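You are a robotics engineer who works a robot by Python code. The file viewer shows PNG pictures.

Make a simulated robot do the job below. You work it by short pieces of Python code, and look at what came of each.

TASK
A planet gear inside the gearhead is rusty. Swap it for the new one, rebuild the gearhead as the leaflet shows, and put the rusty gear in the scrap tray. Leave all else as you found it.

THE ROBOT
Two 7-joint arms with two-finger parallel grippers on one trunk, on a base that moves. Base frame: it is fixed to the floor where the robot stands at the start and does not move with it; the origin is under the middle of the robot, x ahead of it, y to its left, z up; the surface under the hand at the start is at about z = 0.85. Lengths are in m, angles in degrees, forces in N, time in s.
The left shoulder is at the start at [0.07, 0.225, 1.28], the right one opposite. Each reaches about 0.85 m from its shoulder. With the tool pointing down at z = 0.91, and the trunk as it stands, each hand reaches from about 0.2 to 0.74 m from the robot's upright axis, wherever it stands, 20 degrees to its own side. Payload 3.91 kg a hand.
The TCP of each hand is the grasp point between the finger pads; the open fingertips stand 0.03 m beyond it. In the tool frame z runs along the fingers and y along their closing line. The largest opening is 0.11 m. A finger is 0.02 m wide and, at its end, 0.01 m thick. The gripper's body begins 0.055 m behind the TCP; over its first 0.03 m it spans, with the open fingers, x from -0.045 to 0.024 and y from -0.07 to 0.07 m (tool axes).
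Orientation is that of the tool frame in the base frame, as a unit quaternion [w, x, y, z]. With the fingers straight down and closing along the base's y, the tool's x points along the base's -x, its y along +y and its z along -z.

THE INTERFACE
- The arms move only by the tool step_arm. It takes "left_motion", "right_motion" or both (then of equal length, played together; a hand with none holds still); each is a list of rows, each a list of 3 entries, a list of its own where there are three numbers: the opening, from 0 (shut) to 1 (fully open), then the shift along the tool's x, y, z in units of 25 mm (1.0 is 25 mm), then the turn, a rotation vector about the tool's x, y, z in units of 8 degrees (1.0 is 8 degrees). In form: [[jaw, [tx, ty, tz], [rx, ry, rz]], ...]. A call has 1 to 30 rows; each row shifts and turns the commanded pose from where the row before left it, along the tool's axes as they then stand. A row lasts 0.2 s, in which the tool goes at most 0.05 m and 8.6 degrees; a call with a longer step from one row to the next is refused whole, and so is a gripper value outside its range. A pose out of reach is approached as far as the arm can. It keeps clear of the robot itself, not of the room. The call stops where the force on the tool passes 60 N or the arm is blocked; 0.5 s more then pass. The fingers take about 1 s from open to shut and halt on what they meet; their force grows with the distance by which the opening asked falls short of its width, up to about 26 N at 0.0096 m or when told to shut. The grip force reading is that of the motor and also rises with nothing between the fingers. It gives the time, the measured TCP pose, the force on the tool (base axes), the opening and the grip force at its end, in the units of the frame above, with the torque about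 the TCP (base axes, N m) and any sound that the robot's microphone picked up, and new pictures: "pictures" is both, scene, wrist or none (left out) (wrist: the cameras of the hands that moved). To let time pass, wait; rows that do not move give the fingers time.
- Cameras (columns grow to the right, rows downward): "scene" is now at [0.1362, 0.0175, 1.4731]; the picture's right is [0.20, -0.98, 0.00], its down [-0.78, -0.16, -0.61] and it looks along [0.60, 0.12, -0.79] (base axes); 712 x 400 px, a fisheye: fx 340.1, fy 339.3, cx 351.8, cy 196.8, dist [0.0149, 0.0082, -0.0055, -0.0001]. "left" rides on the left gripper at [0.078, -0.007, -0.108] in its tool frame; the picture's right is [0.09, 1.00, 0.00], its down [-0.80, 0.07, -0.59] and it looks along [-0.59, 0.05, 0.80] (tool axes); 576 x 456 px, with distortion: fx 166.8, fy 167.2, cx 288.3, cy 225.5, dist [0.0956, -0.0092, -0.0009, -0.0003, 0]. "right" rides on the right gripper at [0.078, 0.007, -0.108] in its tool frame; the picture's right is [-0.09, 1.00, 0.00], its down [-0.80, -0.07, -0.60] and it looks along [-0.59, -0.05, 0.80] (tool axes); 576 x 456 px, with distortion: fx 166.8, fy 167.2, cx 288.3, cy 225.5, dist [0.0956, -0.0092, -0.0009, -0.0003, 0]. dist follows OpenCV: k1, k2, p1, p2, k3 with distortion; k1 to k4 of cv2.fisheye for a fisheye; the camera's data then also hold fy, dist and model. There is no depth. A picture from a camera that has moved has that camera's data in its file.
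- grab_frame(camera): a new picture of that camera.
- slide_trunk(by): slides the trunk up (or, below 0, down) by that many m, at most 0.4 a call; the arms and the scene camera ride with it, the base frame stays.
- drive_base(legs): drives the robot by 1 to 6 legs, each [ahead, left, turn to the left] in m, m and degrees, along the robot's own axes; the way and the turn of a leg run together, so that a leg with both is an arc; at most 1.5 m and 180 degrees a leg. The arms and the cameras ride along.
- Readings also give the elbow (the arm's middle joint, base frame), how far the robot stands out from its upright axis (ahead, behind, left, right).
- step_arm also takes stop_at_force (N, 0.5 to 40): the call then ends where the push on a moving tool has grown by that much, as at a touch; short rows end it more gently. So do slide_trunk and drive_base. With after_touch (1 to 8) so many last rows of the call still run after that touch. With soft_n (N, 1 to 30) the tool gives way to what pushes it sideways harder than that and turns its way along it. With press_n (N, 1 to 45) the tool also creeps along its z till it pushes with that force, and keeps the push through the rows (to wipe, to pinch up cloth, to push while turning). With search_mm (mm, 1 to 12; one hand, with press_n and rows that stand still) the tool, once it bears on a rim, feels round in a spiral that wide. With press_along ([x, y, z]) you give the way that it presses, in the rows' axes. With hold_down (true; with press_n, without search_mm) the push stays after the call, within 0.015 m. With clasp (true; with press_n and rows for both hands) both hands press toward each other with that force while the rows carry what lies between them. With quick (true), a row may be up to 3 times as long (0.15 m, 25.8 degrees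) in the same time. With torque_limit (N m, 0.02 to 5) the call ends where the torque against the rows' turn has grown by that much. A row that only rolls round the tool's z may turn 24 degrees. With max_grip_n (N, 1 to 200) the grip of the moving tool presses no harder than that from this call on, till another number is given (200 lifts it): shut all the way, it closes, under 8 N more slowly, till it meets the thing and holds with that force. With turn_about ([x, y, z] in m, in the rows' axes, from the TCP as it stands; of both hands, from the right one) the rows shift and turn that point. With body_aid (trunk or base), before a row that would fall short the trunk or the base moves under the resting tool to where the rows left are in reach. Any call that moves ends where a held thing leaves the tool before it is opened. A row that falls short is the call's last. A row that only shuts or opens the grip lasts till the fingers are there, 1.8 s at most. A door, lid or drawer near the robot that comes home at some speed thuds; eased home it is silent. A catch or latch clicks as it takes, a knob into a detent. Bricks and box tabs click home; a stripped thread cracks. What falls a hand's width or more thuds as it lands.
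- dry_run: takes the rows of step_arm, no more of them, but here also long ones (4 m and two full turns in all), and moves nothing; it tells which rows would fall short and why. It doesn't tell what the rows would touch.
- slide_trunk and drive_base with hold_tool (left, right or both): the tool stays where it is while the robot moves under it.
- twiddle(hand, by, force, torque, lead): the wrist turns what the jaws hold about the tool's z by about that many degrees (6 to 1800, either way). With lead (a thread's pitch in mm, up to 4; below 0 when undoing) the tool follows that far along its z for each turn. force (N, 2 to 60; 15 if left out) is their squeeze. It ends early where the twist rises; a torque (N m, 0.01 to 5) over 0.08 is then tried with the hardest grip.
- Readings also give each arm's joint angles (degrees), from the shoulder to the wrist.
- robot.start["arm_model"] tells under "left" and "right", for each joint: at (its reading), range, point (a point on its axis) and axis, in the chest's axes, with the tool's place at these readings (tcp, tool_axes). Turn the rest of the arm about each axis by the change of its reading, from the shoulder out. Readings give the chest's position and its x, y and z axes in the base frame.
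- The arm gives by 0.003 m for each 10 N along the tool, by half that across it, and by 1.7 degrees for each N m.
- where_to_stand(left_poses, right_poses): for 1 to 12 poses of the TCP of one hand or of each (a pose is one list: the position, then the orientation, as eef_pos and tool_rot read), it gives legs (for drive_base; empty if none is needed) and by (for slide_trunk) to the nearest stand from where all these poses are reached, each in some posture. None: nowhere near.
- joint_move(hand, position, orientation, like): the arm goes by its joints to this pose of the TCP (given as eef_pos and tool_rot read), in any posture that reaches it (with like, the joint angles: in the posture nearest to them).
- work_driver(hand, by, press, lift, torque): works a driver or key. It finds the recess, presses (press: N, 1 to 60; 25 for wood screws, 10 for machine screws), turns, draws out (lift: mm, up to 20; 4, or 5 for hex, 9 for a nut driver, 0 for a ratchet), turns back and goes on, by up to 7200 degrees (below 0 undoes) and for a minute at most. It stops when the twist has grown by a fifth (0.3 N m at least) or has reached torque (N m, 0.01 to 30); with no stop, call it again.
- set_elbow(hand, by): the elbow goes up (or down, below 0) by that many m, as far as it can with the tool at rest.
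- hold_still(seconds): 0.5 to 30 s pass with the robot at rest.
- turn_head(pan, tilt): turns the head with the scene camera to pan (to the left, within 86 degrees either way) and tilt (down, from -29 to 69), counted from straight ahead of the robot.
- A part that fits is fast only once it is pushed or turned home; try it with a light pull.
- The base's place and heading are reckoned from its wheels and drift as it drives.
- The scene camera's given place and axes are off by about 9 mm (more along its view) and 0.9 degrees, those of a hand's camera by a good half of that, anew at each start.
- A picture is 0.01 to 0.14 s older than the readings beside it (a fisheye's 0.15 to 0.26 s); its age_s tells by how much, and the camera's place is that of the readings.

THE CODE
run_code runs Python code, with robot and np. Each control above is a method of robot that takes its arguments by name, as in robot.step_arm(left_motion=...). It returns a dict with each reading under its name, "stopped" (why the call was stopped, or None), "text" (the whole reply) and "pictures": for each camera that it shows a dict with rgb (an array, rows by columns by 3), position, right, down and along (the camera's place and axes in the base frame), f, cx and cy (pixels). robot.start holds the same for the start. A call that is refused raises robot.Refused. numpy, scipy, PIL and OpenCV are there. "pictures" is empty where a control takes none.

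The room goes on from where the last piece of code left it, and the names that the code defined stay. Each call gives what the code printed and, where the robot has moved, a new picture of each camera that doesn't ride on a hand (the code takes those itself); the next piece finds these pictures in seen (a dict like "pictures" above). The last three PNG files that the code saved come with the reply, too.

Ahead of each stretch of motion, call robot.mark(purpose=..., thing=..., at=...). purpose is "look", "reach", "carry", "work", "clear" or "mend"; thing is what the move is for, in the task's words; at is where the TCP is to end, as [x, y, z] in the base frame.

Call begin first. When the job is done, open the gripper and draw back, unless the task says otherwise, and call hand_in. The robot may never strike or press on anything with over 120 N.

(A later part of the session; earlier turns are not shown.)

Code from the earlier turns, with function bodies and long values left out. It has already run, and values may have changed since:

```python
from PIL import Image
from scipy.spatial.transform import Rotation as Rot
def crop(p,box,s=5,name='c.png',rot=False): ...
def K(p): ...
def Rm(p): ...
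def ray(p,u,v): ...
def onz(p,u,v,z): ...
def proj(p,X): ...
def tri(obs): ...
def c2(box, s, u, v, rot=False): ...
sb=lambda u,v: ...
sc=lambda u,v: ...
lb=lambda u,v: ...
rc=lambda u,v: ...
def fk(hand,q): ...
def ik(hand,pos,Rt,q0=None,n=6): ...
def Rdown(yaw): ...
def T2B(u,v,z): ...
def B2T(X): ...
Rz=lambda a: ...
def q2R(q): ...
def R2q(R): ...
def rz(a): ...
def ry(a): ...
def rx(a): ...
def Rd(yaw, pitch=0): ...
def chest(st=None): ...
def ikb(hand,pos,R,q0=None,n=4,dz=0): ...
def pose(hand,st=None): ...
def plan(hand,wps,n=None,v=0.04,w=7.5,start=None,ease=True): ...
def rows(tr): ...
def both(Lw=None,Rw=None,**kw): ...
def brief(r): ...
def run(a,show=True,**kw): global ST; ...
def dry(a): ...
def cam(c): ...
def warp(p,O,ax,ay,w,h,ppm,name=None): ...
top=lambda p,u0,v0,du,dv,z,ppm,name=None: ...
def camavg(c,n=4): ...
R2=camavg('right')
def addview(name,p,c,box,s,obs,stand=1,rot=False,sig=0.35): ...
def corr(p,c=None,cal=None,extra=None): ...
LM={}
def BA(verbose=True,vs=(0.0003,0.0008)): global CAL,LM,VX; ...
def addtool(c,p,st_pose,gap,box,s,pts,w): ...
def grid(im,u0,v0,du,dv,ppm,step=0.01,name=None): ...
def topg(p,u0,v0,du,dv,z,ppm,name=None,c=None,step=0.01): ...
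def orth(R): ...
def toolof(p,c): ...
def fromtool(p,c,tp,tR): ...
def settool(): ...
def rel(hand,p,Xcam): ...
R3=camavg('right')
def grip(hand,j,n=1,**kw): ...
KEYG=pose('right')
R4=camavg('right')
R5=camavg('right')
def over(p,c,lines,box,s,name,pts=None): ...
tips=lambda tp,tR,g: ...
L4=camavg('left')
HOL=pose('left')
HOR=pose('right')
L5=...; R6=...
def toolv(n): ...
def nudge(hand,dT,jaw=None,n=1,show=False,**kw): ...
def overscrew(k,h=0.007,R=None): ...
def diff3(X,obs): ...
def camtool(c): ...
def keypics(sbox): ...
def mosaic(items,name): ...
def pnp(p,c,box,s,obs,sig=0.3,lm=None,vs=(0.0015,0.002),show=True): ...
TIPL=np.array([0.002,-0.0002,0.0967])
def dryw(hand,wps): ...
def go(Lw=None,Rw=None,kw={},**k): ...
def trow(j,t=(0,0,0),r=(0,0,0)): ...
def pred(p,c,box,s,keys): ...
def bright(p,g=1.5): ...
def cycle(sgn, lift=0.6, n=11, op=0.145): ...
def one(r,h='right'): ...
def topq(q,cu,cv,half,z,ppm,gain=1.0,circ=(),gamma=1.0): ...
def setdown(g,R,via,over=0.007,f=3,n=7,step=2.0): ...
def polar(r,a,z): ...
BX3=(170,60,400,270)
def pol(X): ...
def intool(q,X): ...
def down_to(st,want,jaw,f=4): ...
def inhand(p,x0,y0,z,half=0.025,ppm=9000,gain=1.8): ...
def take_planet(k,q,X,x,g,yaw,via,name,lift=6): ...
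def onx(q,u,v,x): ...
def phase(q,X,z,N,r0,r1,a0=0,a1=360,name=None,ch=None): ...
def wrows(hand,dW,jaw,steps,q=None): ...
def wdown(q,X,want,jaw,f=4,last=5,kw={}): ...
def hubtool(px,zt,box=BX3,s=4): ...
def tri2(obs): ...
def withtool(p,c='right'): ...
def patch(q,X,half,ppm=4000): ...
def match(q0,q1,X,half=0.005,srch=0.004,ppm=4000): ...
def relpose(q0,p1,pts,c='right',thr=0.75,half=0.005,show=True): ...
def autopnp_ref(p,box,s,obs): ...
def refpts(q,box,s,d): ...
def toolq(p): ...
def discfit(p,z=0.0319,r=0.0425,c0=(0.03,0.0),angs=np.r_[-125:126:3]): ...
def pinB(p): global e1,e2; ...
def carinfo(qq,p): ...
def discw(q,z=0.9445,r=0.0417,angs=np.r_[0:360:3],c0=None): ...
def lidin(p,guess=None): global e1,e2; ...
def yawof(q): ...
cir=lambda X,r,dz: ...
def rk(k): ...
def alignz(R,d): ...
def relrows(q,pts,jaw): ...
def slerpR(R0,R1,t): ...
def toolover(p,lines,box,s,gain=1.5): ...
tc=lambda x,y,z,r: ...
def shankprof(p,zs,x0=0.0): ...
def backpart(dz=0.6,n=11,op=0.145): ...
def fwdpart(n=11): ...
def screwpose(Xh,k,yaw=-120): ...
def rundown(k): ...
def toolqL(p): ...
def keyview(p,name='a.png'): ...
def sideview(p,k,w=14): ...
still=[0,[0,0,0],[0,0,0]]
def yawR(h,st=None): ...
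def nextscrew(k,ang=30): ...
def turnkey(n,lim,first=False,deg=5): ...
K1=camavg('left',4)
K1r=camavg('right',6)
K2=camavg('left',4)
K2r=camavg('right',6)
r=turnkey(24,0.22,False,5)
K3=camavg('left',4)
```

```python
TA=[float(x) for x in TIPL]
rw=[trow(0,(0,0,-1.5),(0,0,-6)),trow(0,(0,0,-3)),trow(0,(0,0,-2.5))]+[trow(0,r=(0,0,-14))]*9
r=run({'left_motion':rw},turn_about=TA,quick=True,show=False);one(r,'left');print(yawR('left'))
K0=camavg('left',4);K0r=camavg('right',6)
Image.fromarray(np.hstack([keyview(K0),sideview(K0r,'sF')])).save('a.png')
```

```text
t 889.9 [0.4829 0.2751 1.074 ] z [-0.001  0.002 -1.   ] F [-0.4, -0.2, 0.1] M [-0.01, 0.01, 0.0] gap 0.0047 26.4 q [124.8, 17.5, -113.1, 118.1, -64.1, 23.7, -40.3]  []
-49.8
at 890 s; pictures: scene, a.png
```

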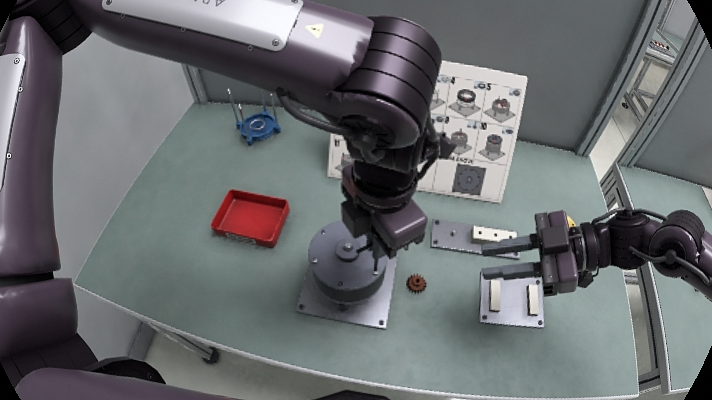

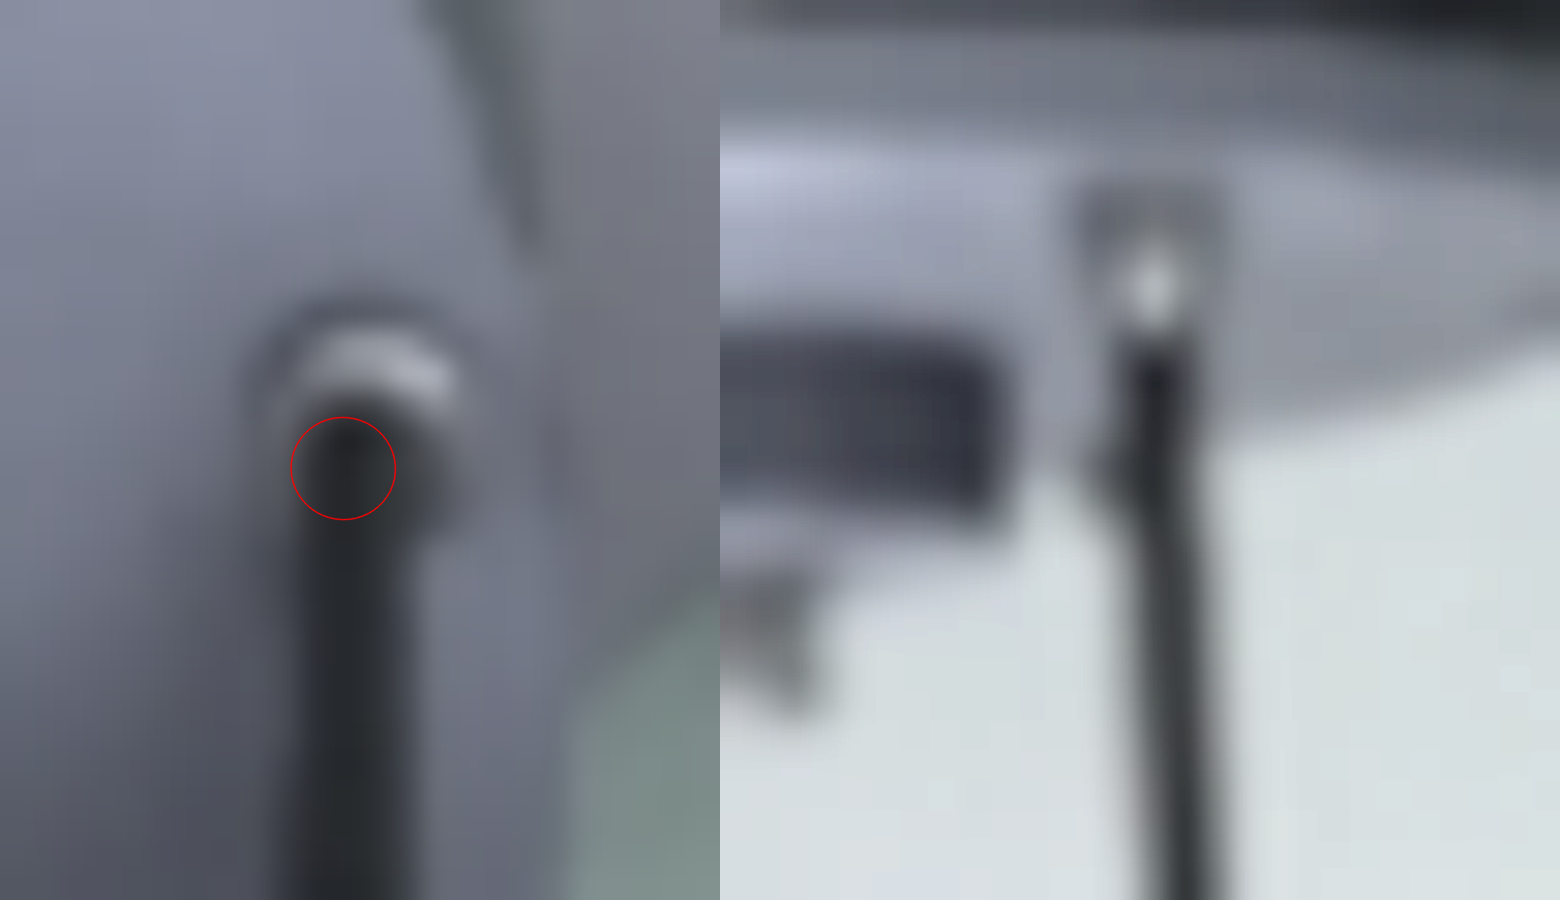

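```python
r=run({'left_motion':[trow(0,(0.2,0.6,1.0))]+[still]*3+[trow(0,r=(0,0,4))]*14},press_n=6,torque_limit=0.3,turn_about=TA,show=False);one(r,'left');print(yawR('left'))
K3=camavg('left',4);K2r=camavg('right',6)
mosaic([(K2,(250,170,330,270),8),(K3,(250,170,330,270),8)],'b.png')
Image.fromarray(np.hstack([keyview(K3),sideview(K2r,'sF')])).save('a.png')
print(B2T(HOL[0]).round(4),B2T(HOR[0]).round(4),B2T(KEYG[0]).round(4) if isinstance(KEYG,tuple) else KEYG)
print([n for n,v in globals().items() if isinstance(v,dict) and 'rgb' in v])
```

```text
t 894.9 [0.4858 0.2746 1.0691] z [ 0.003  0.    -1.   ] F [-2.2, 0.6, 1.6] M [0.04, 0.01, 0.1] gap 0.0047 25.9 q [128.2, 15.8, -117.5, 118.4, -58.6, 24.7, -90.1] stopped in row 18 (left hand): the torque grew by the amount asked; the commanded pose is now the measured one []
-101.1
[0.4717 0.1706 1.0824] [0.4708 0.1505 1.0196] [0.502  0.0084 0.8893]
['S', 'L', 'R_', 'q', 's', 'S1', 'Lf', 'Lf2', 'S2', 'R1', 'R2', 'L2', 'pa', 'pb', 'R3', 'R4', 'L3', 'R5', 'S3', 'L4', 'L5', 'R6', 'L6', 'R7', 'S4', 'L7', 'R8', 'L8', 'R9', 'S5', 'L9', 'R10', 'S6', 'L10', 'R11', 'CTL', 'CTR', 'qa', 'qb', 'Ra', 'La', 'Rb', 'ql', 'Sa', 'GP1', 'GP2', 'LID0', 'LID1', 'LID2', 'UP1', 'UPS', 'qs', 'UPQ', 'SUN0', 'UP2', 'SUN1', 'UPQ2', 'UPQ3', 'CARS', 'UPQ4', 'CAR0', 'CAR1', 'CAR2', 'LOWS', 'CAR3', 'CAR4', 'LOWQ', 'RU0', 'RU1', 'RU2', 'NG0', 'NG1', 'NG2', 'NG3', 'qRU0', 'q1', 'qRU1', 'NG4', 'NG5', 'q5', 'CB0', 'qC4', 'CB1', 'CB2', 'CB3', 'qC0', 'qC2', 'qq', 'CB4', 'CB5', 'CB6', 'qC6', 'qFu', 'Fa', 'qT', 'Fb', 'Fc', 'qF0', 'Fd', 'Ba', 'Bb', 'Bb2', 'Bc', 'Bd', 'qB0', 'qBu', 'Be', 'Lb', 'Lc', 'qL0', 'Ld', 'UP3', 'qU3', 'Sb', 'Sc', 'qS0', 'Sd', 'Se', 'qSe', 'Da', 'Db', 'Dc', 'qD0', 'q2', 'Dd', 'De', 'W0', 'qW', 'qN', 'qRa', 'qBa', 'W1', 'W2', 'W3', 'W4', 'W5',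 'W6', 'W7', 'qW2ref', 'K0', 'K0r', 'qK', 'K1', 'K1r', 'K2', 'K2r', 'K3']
at 895 s; pictures: scene, b.png, a.png
```

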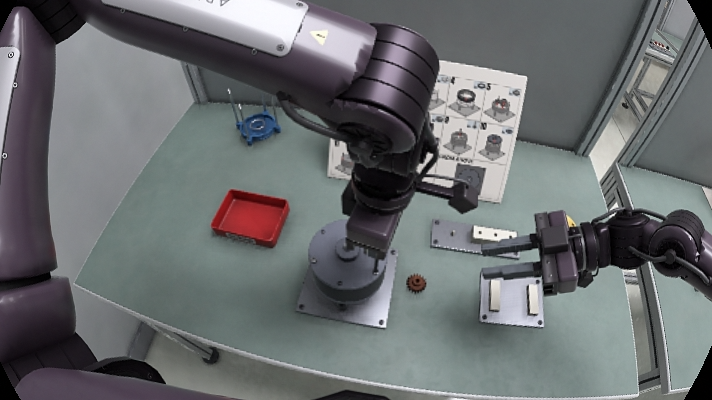

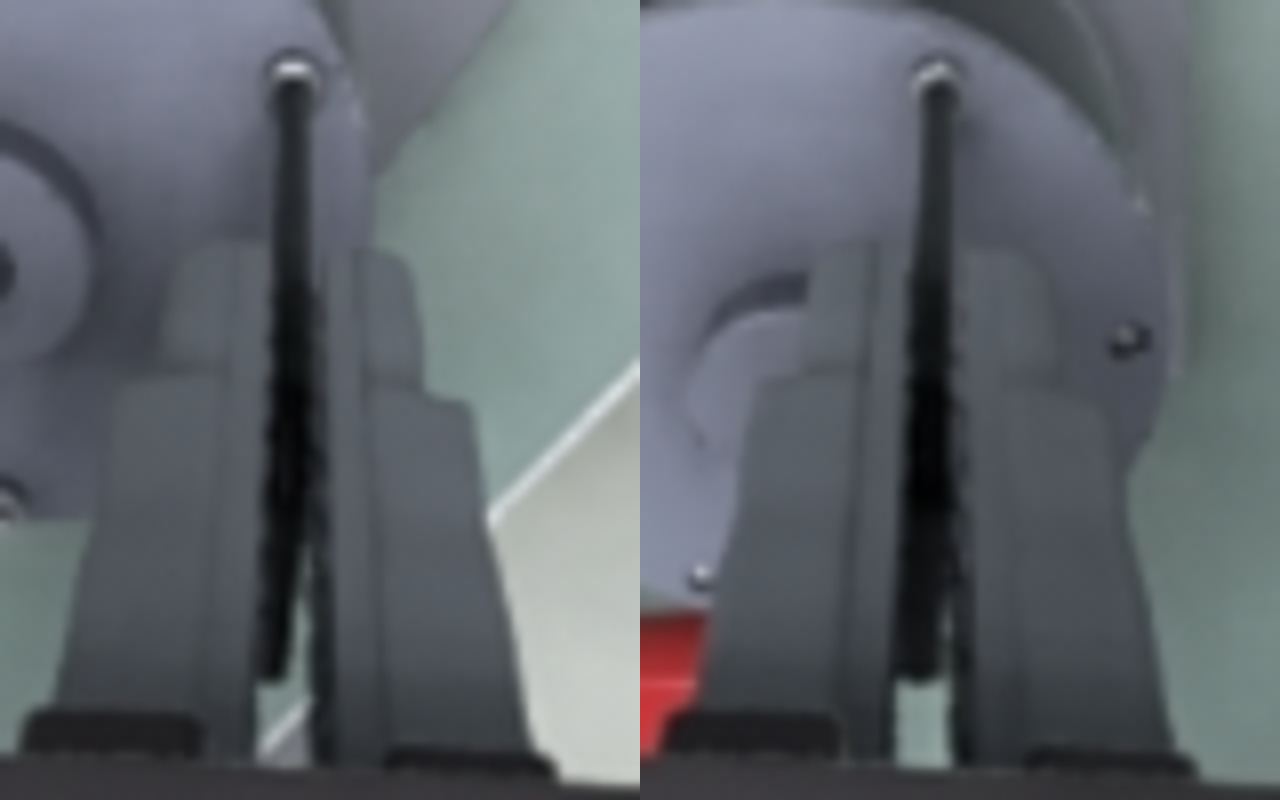

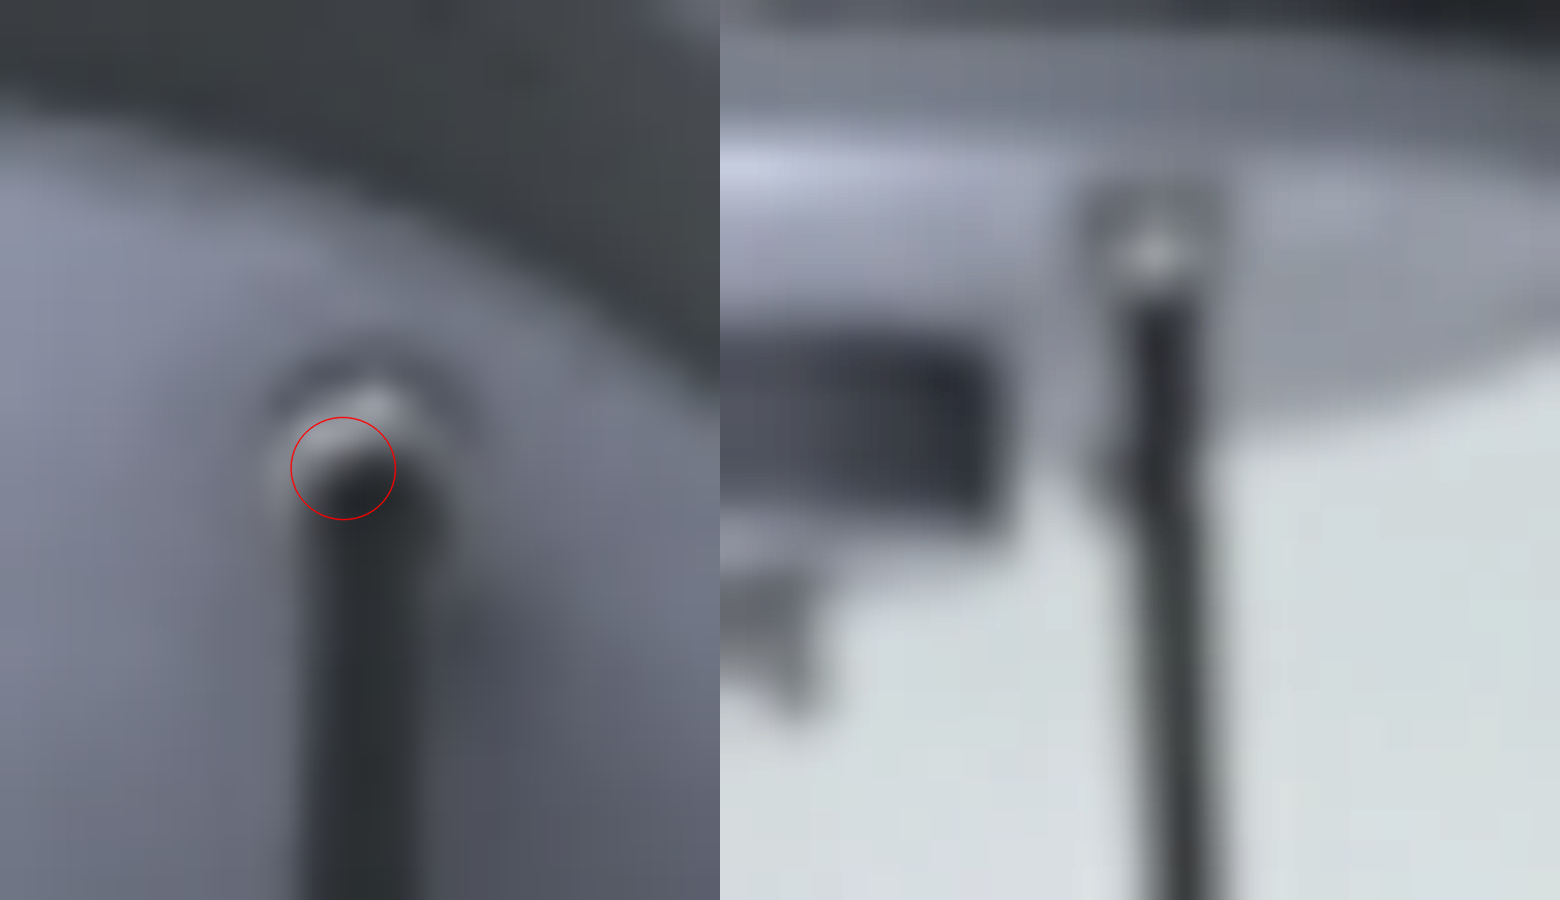

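```python
for n in ['R1','R2','R3','R4','R5','R6','R7','L2','L3','L4','L5','L6']:
    p=globals()[n];c='right' if n[0]=='R' else 'left';tp,tR=toolof(p,c)
    print(n,B2T(tp).round(4),'z',B2T(tR[:,2]).round(2),'x',B2T(tR[:,0]).round(2))
mosaic([(R2,BX3,3),(R3,BX3,3)],'a.png');mosaic([(R4,BX3,3),(R5,BX3,3)],'b.png');mosaic([(R6,BX3,3),(L4,BX3,3)],'c.png')
```

```text
R1 [0.4735 0.1506 1.1895] z [-0. -0. -1.] x [-1.    0.01  0.  ]
R2 [0.5059 0.0021 0.9375] z [ 0.  0. -1.] x [-0.  1.  0.]
R3 [0.5022 0.0064 0.892 ] z [ 0.  0. -1.] x [0.02 1.   0.  ]
R4 [0.5028 0.0059 0.8917] z [-0.  0. -1.] x [0.02 1.   0.  ]
R5 [0.4712 0.1489 1.0213] z [-0.  1. -0.] x [-0.01 -0.   -1.  ]
R6 [0.4712 0.1486 1.0216] z [-0.  1. -0.] x [-0.01 -0.   -1.  ]
R7 [0.4942 0.0934 1.0521] z [ 0.01  0.89 -0.46] x [-0.   -0.46 -0.89]
L2 [0.5283 0.3599 1.0913] z [ 0.  0. -1.] x [0. 1. 0.]
L3 [0.4692 0.1727 1.1386] z [ 0.  0. -1.] x [1.   0.01 0.  ]
L4 [0.4695 0.1689 1.0851] z [-0.    0.01 -1.  ] x [ 1. -0. -0.]
L5 [0.4691 0.1712 1.084 ] z [-0.    0.01 -1.  ] x [ 1. -0. -0.]
L6 [0.484  0.2721 1.0846] z [-0.  0. -1.] x [ 1. -0. -0.]
at 895 s; pictures: a.png, b.png, c.png
```

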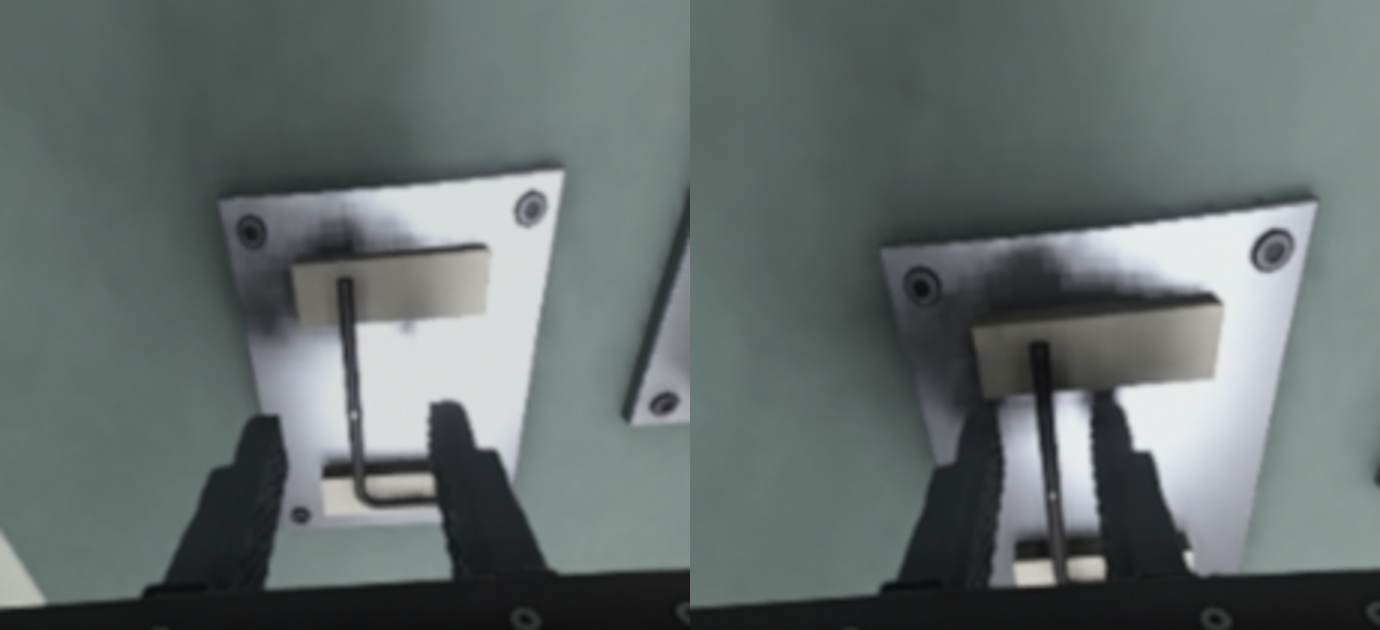

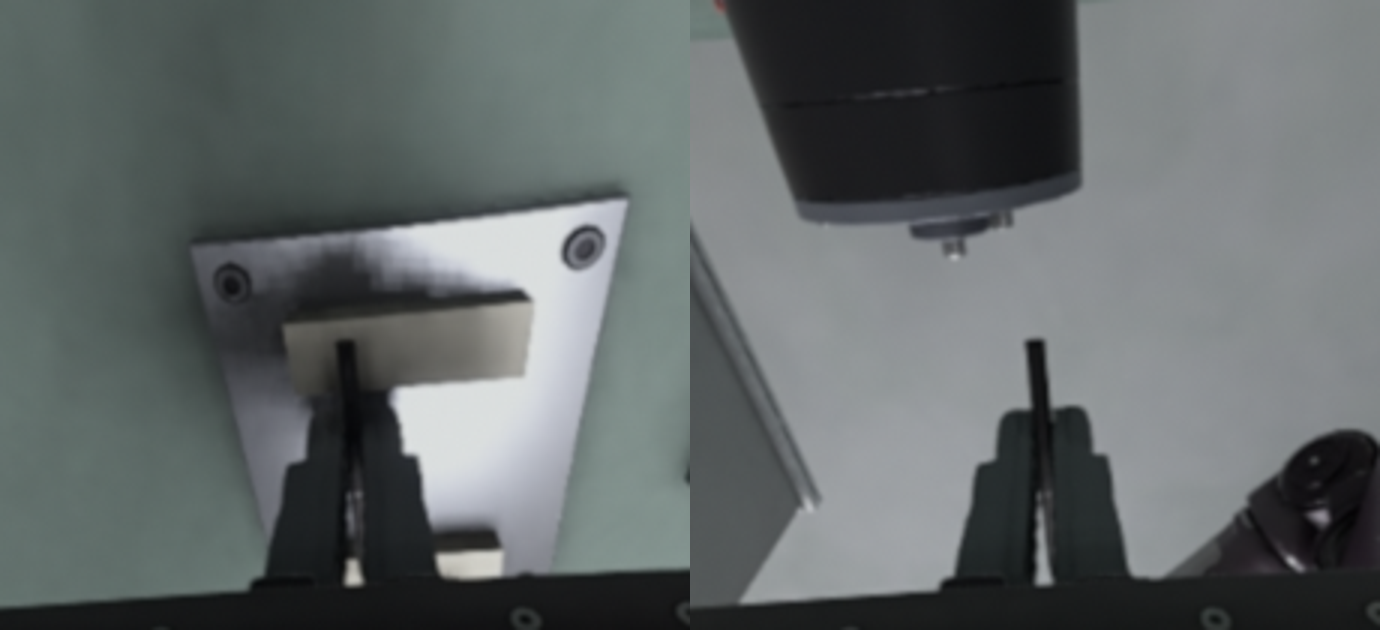

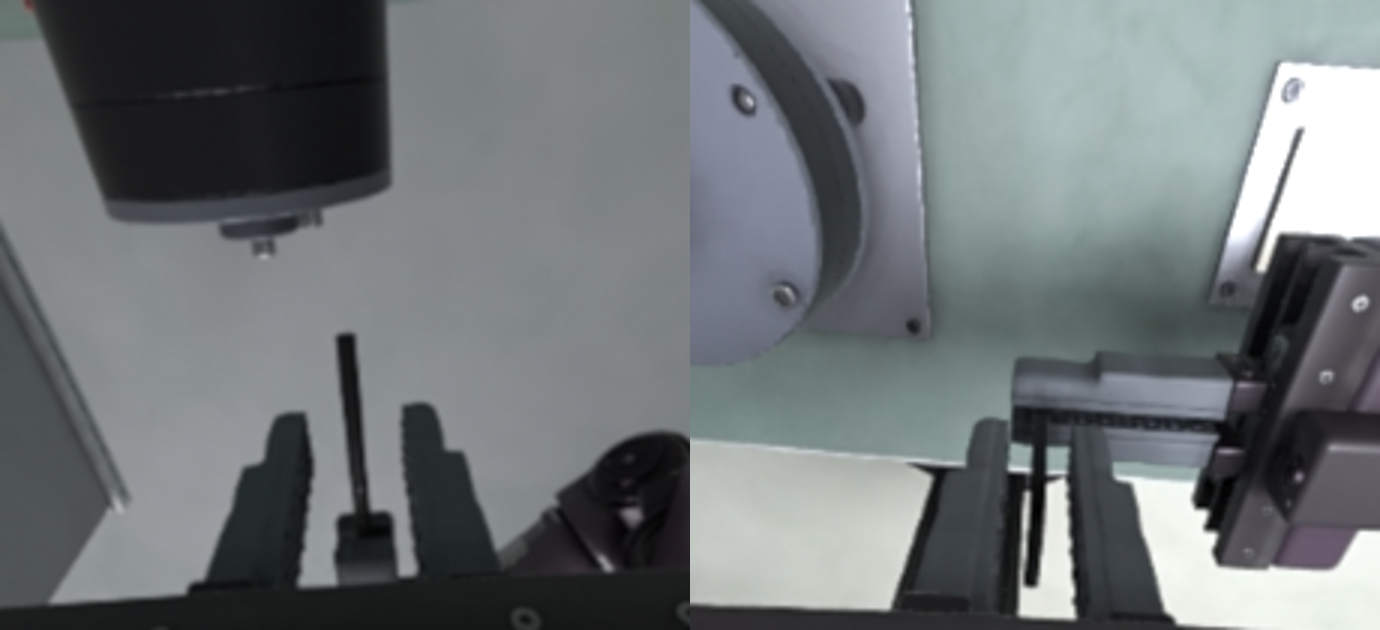

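```python
p,R=pose('left')
robot.mark(purpose='clear',thing='screw',at=[float(x) for x in p+[0,0,0.012]])
r=run({'left_motion':[trow(0,(0,0,-1.5),(0,0,-4)),trow(0,(0,0,-3)),trow(0,(0,0,-7))]},turn_about=TA,show=False);one(r,'left')
robot.mark(purpose='carry',thing='hex key',at=[float(x) for x in HOL[0]])
Lw=[(T2B(0.48,0.24,1.09),Rd(-245),0),(T2B(0.473,0.19,1.087),Rd(-200),0),(HOL[0],Rd(-180),0)]
Rw=[(T2B(0.478,0.10,1.03),Rd(-270,84),0.25),(HOR[0]-T2B(0,0.025,0),Rd(-270,90),0.25)]
r=go(Lw=Lw,Rw=Rw,kw=dict(show=True))
H0=camavg('right',6);H0l=camavg('left',6)
mosaic([(H0,BX3,4),(R6,BX3,4)],'a.png');mosaic([(H0l,BX3,4),(L5,BX3,4)],'b.png')
```

```text
t 896.0 [0.4858 0.274  1.0803] z [ 0.    -0.003 -1.   ] F [-1.0, 0.0, -0.3] M [-0.01, 0.02, -0.01] gap 0.0045 26.0 q [129.0, 16.4, -116.2, 118.3, -60.0, 26.2, -86.9]  []
left T [0.4713 0.1725 1.0824] z [ 0.004 -0.001 -1.   ] x [1.    0.005 0.004] F [-0.4, 0.5, -0.3] M [0.01, 0.02, -0.01] gap 0.0045 gf 26.0 q [119.2, 0.8, -103.4, 103.8, -70.1, 24.8, 14.6]
right T [0.4697 0.1266 1.0205] z [0.004 1.    0.001] x [ 0.004  0.001 -1.   ] F [0.3, 0.2, -0.2] M [-0.01, 0.01, 0.03] gap 0.0281 gf 0.1 q [73.9, 74.7, -120.5, 114.1, 12.0, 52.2, 53.5]
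t 900.0 chest z 1.2786 {"left joints allow a turn about the tool's z of": [210.0, -160.0], "right joints allow a turn about the tool's z of": [120.0, -230.0]}
at 900 s; pictures: scene, a.png, b.png
```

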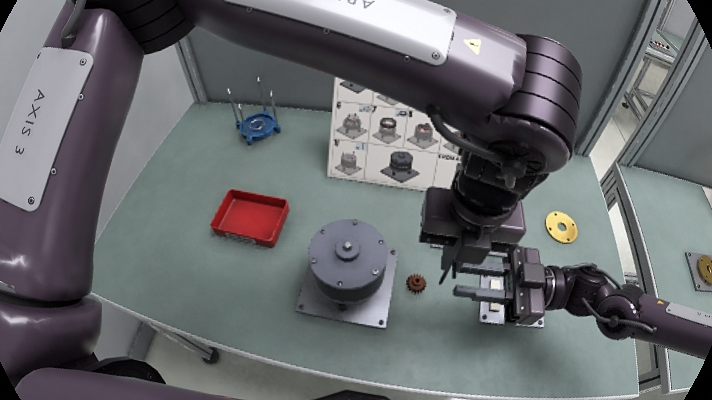

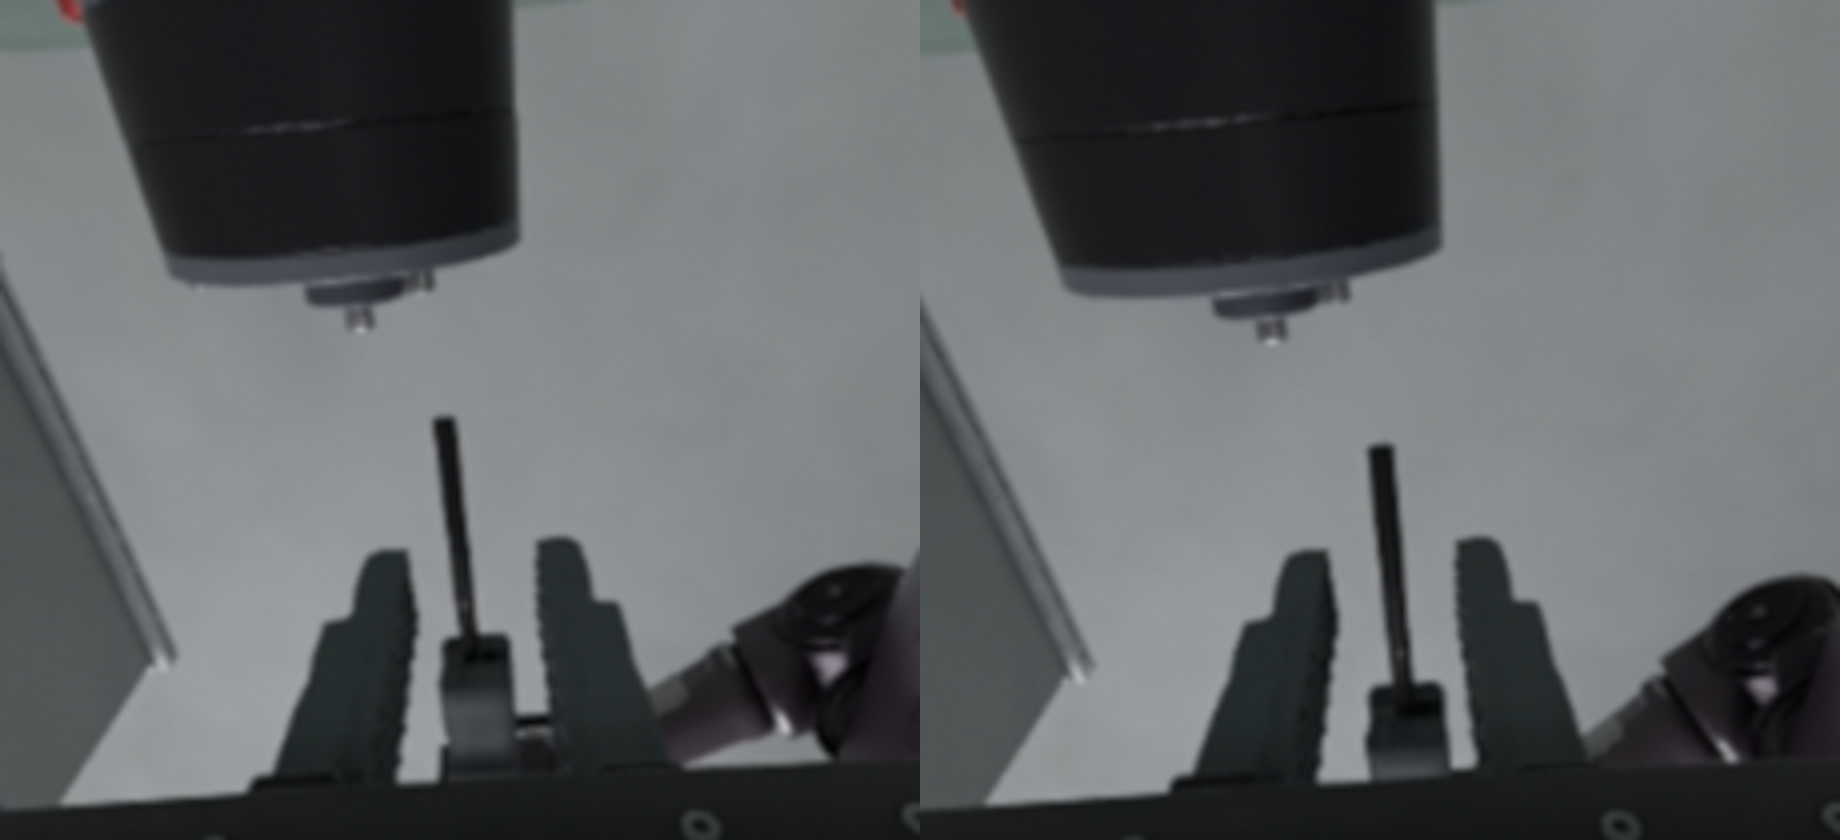

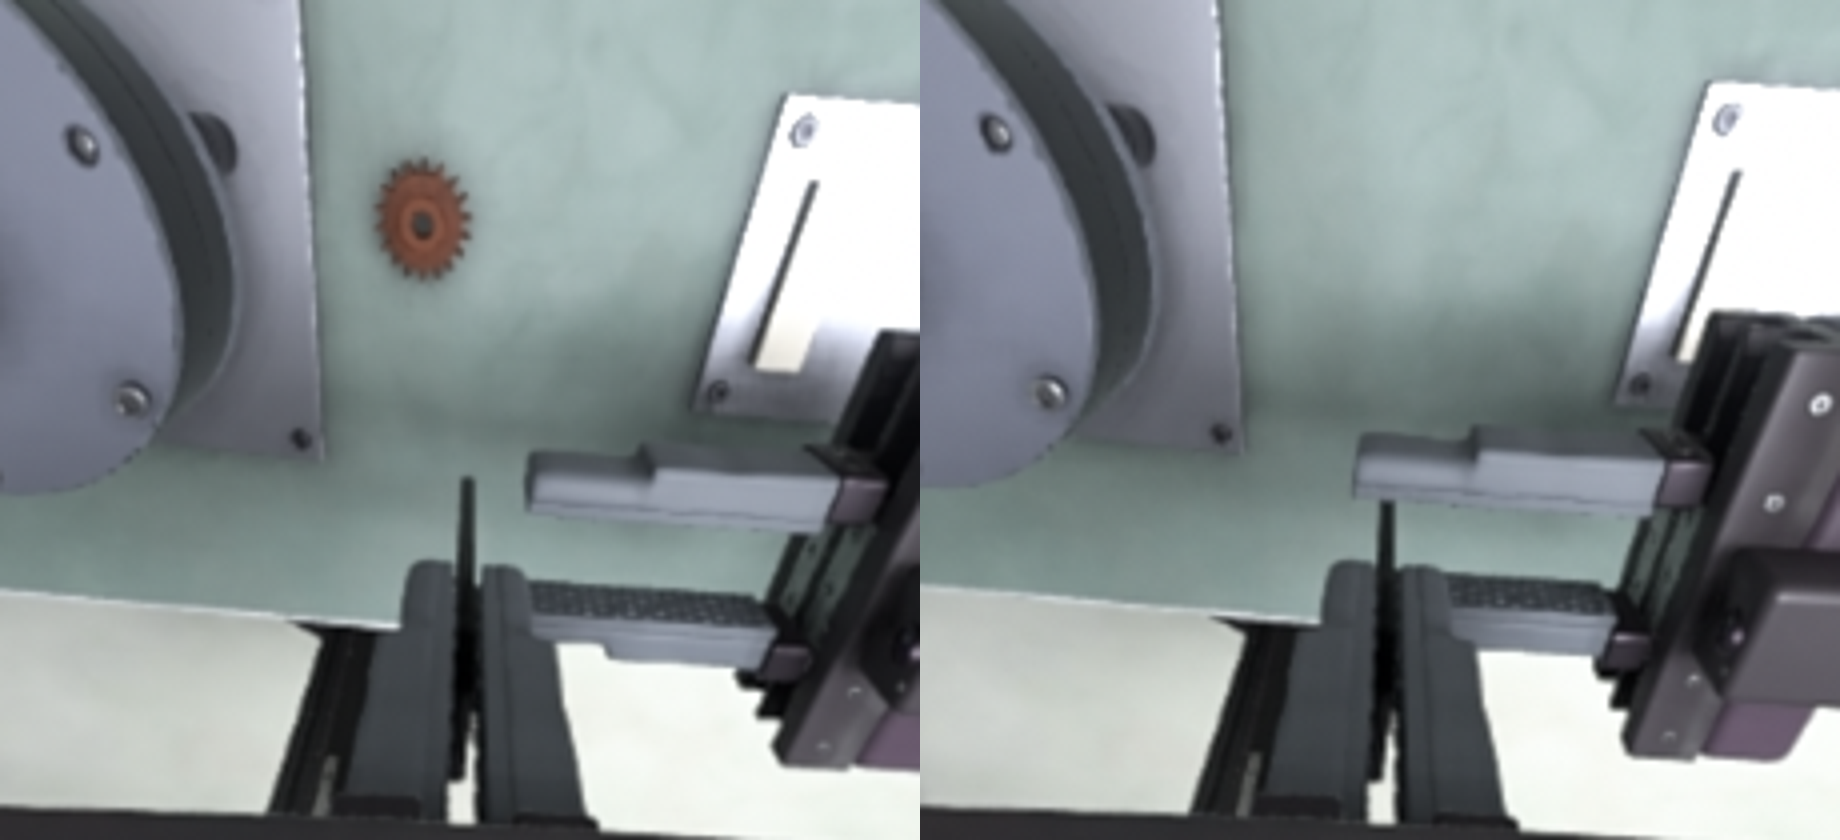

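```python
a=hubtool((444,418),0.0475);b=hubtool((467,630),0.0475);print(a,b)
a0=hubtool((461,446),0.0225);b0=hubtool((483,680),0.0225);print(a0,b0)
ym=(a[1]+b[1])/2
robot.mark(purpose='reach',thing='hex key',at=[float(x) for x in HOR[0]])
r=run({'right_motion':[trow(0.25,(a[0]-33.7,ym,8)),trow(0.22,(0,0,11)),trow(0.2,(0,0,6))]},show=False);one(r)
H1=camavg('right',4);H1l=camavg('left',4)
mosaic([(H1,BX3,4),(R5,BX3,4)],'a.png');mosaic([(H1l,BX3,4),(L5,BX3,4)],'b.png')
```

```text
[33.1 -4.5 47.5] [-25.   -4.5  47.5]
[35.   0.  22.5] [-23.7  -0.   22.5]
t 901.1 [0.4738 0.1515 1.0209] z [0.002 1.    0.002] F [-0.1, 0.6, 0.0] M [0.04, -0.02, 0.0] gap 0.0217 0.0 q [72.6, 70.3, -119.9, 113.5, 14.3, 48.6, 54.7]  []
at 901 s; pictures: scene, a.png, b.png
```

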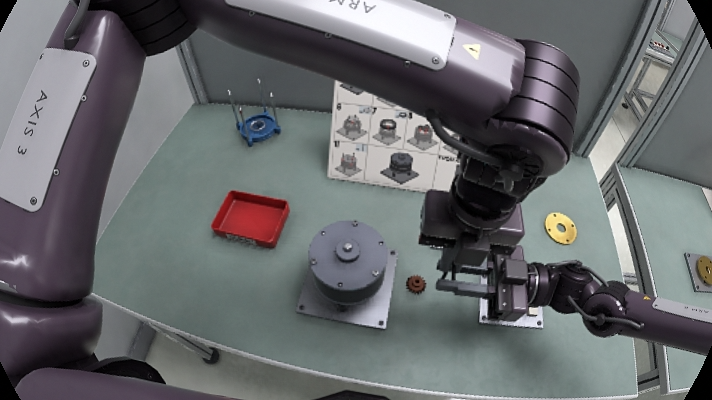

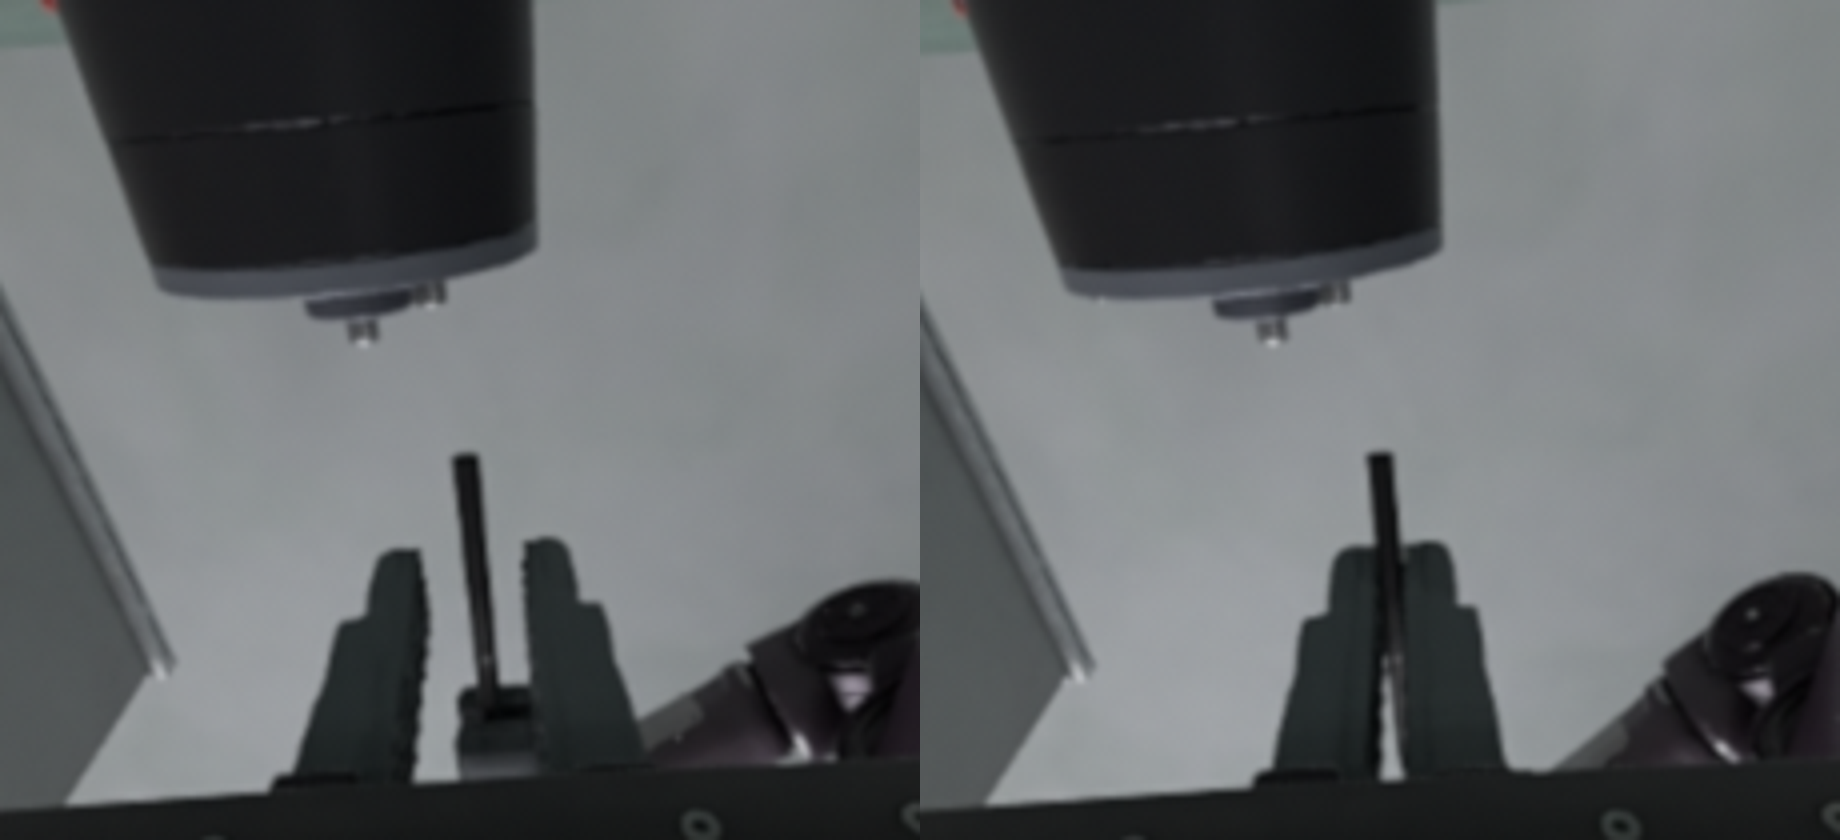

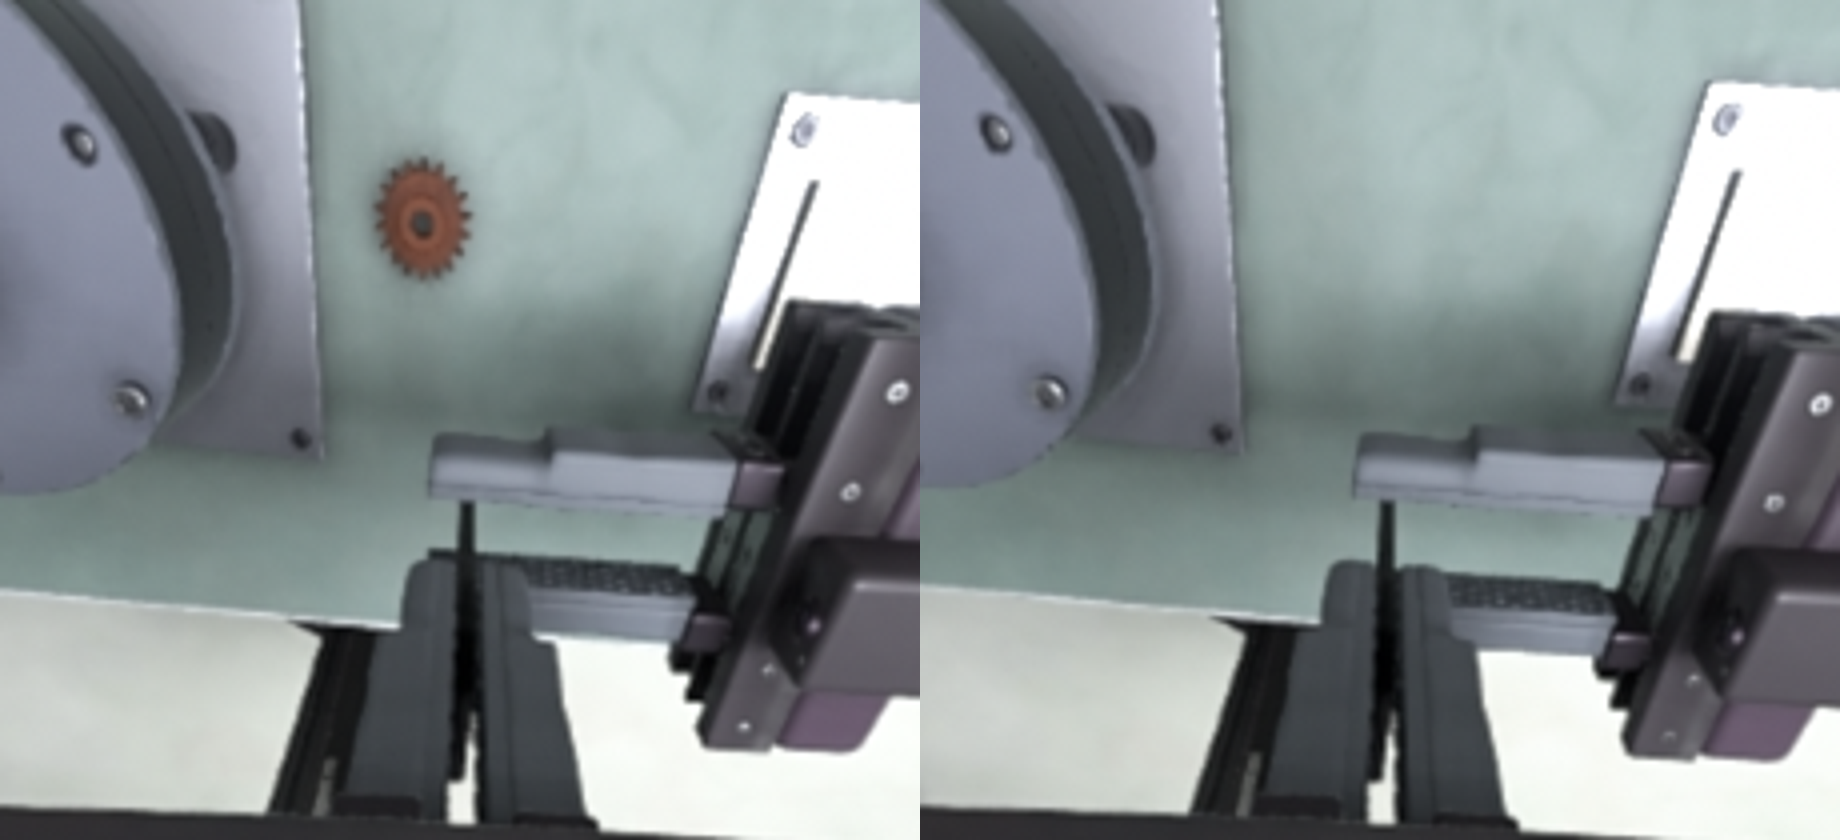

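```python
r=run({'right_motion':[trow(0.15,(0,1.2,-0.5)),trow(0)]},show=False);one(r)
assert 0.003<r['right_finger_gap']<0.006
pl,Rl=pose('left')
robot.mark(purpose='clear',thing='hex key',at=[float(x) for x in T2B(0.515,0.28,1.14)])
r=run({'left_motion':[trow(0.2),trow(0.22,(0,0,-8))]},show=False)
H2=camavg('right',3)
r=go(Lw=[(pl+[0,0,0.052],Rl,0.23),(T2B(0.515,0.285,1.14),Rd(-215),0.23)],kw=dict(show=False));one(r,'left')
robot.mark(purpose='carry',thing='hex key',at=[float(x) for x in KEYG[0]])
r=go(Rw=[(T2B(0.49,0.07,1.01),Rd(-220,15),0),(T2B(0.50,0.02,0.98),Rd(-130),0),(KEYG[0]+[0,0,0.04],Rd(-91),0),(KEYG[0]+[0,0,0.010],Rd(-91),0,0.015)],kw=dict(show=False));one(r)
H3=camavg('right',6)
mosaic([(H3,BX3,4),(R4,BX3,4)],'a.png')
qR4=withtool(R4)
KP=refpts(qR4,BX3,3,{'kFL':(231,283,LM['kFL'][2]),'kBL':(583,247,LM['kBL'][2]),'b1':(285,324,0.868),'b2':(530,300,0.868),'b3':(524,376,0.868)})
q1=relpose(qR4,H3,KP,thr=0.7);print('to go',intool(q1,qR4['tp']).round(2),'rot',np.degrees(Rot.from_matrix(q1['tR'].T@qR4['tR']).as_rotvec()).round(2))
```

```text
t 902.0 [0.4731 0.1515 1.0208] z [-0.     1.     0.005] F [-0.1, 0.0, 0.6] M [-0.02, -0.13, 0.04] gap 0.0049 25.9 q [72.6, 70.5, -120.0, 113.7, 14.2, 48.7, 54.4]  []
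t 905.5 [0.5135 0.2857 1.1395] z [ 0.002 -0.    -1.   ] F [0.2, -0.1, 0.7] M [-0.05, 0.01, -0.01] gap 0.0245 0.0 q [132.3, 19.5, -112.1, 112.1, -68.3, 33.8, -33.0]  []
t 912.9 [0.5014 0.0075 0.8999] z [-0.001 -0.002 -1.   ] F [0.0, 0.9, -0.5] M [0.05, -0.04, -0.04] gap 0.0043 26.3 q [97.5, 54.1, -123.2, 115.2, -63.4, -7.3, -120.9]  []
pnp res [0.1, 0.1, 0.0, -0.1, -0.0, -0.1, -0.0, -0.0, -0.0, 0.2] d mm [-0.1 -1.1 -0.1] TCP [0.5013 0.006  0.9009]
{'kFL': 0.96, 'kBL': 0.99, 'b1': 0.98, 'b2': 1.0, 'b3': 1.0}
to go [-0.13  1.6   9.19] rot [-0.11  0.18 -0.18]
at 913 s; pictures: scene, a.png
```

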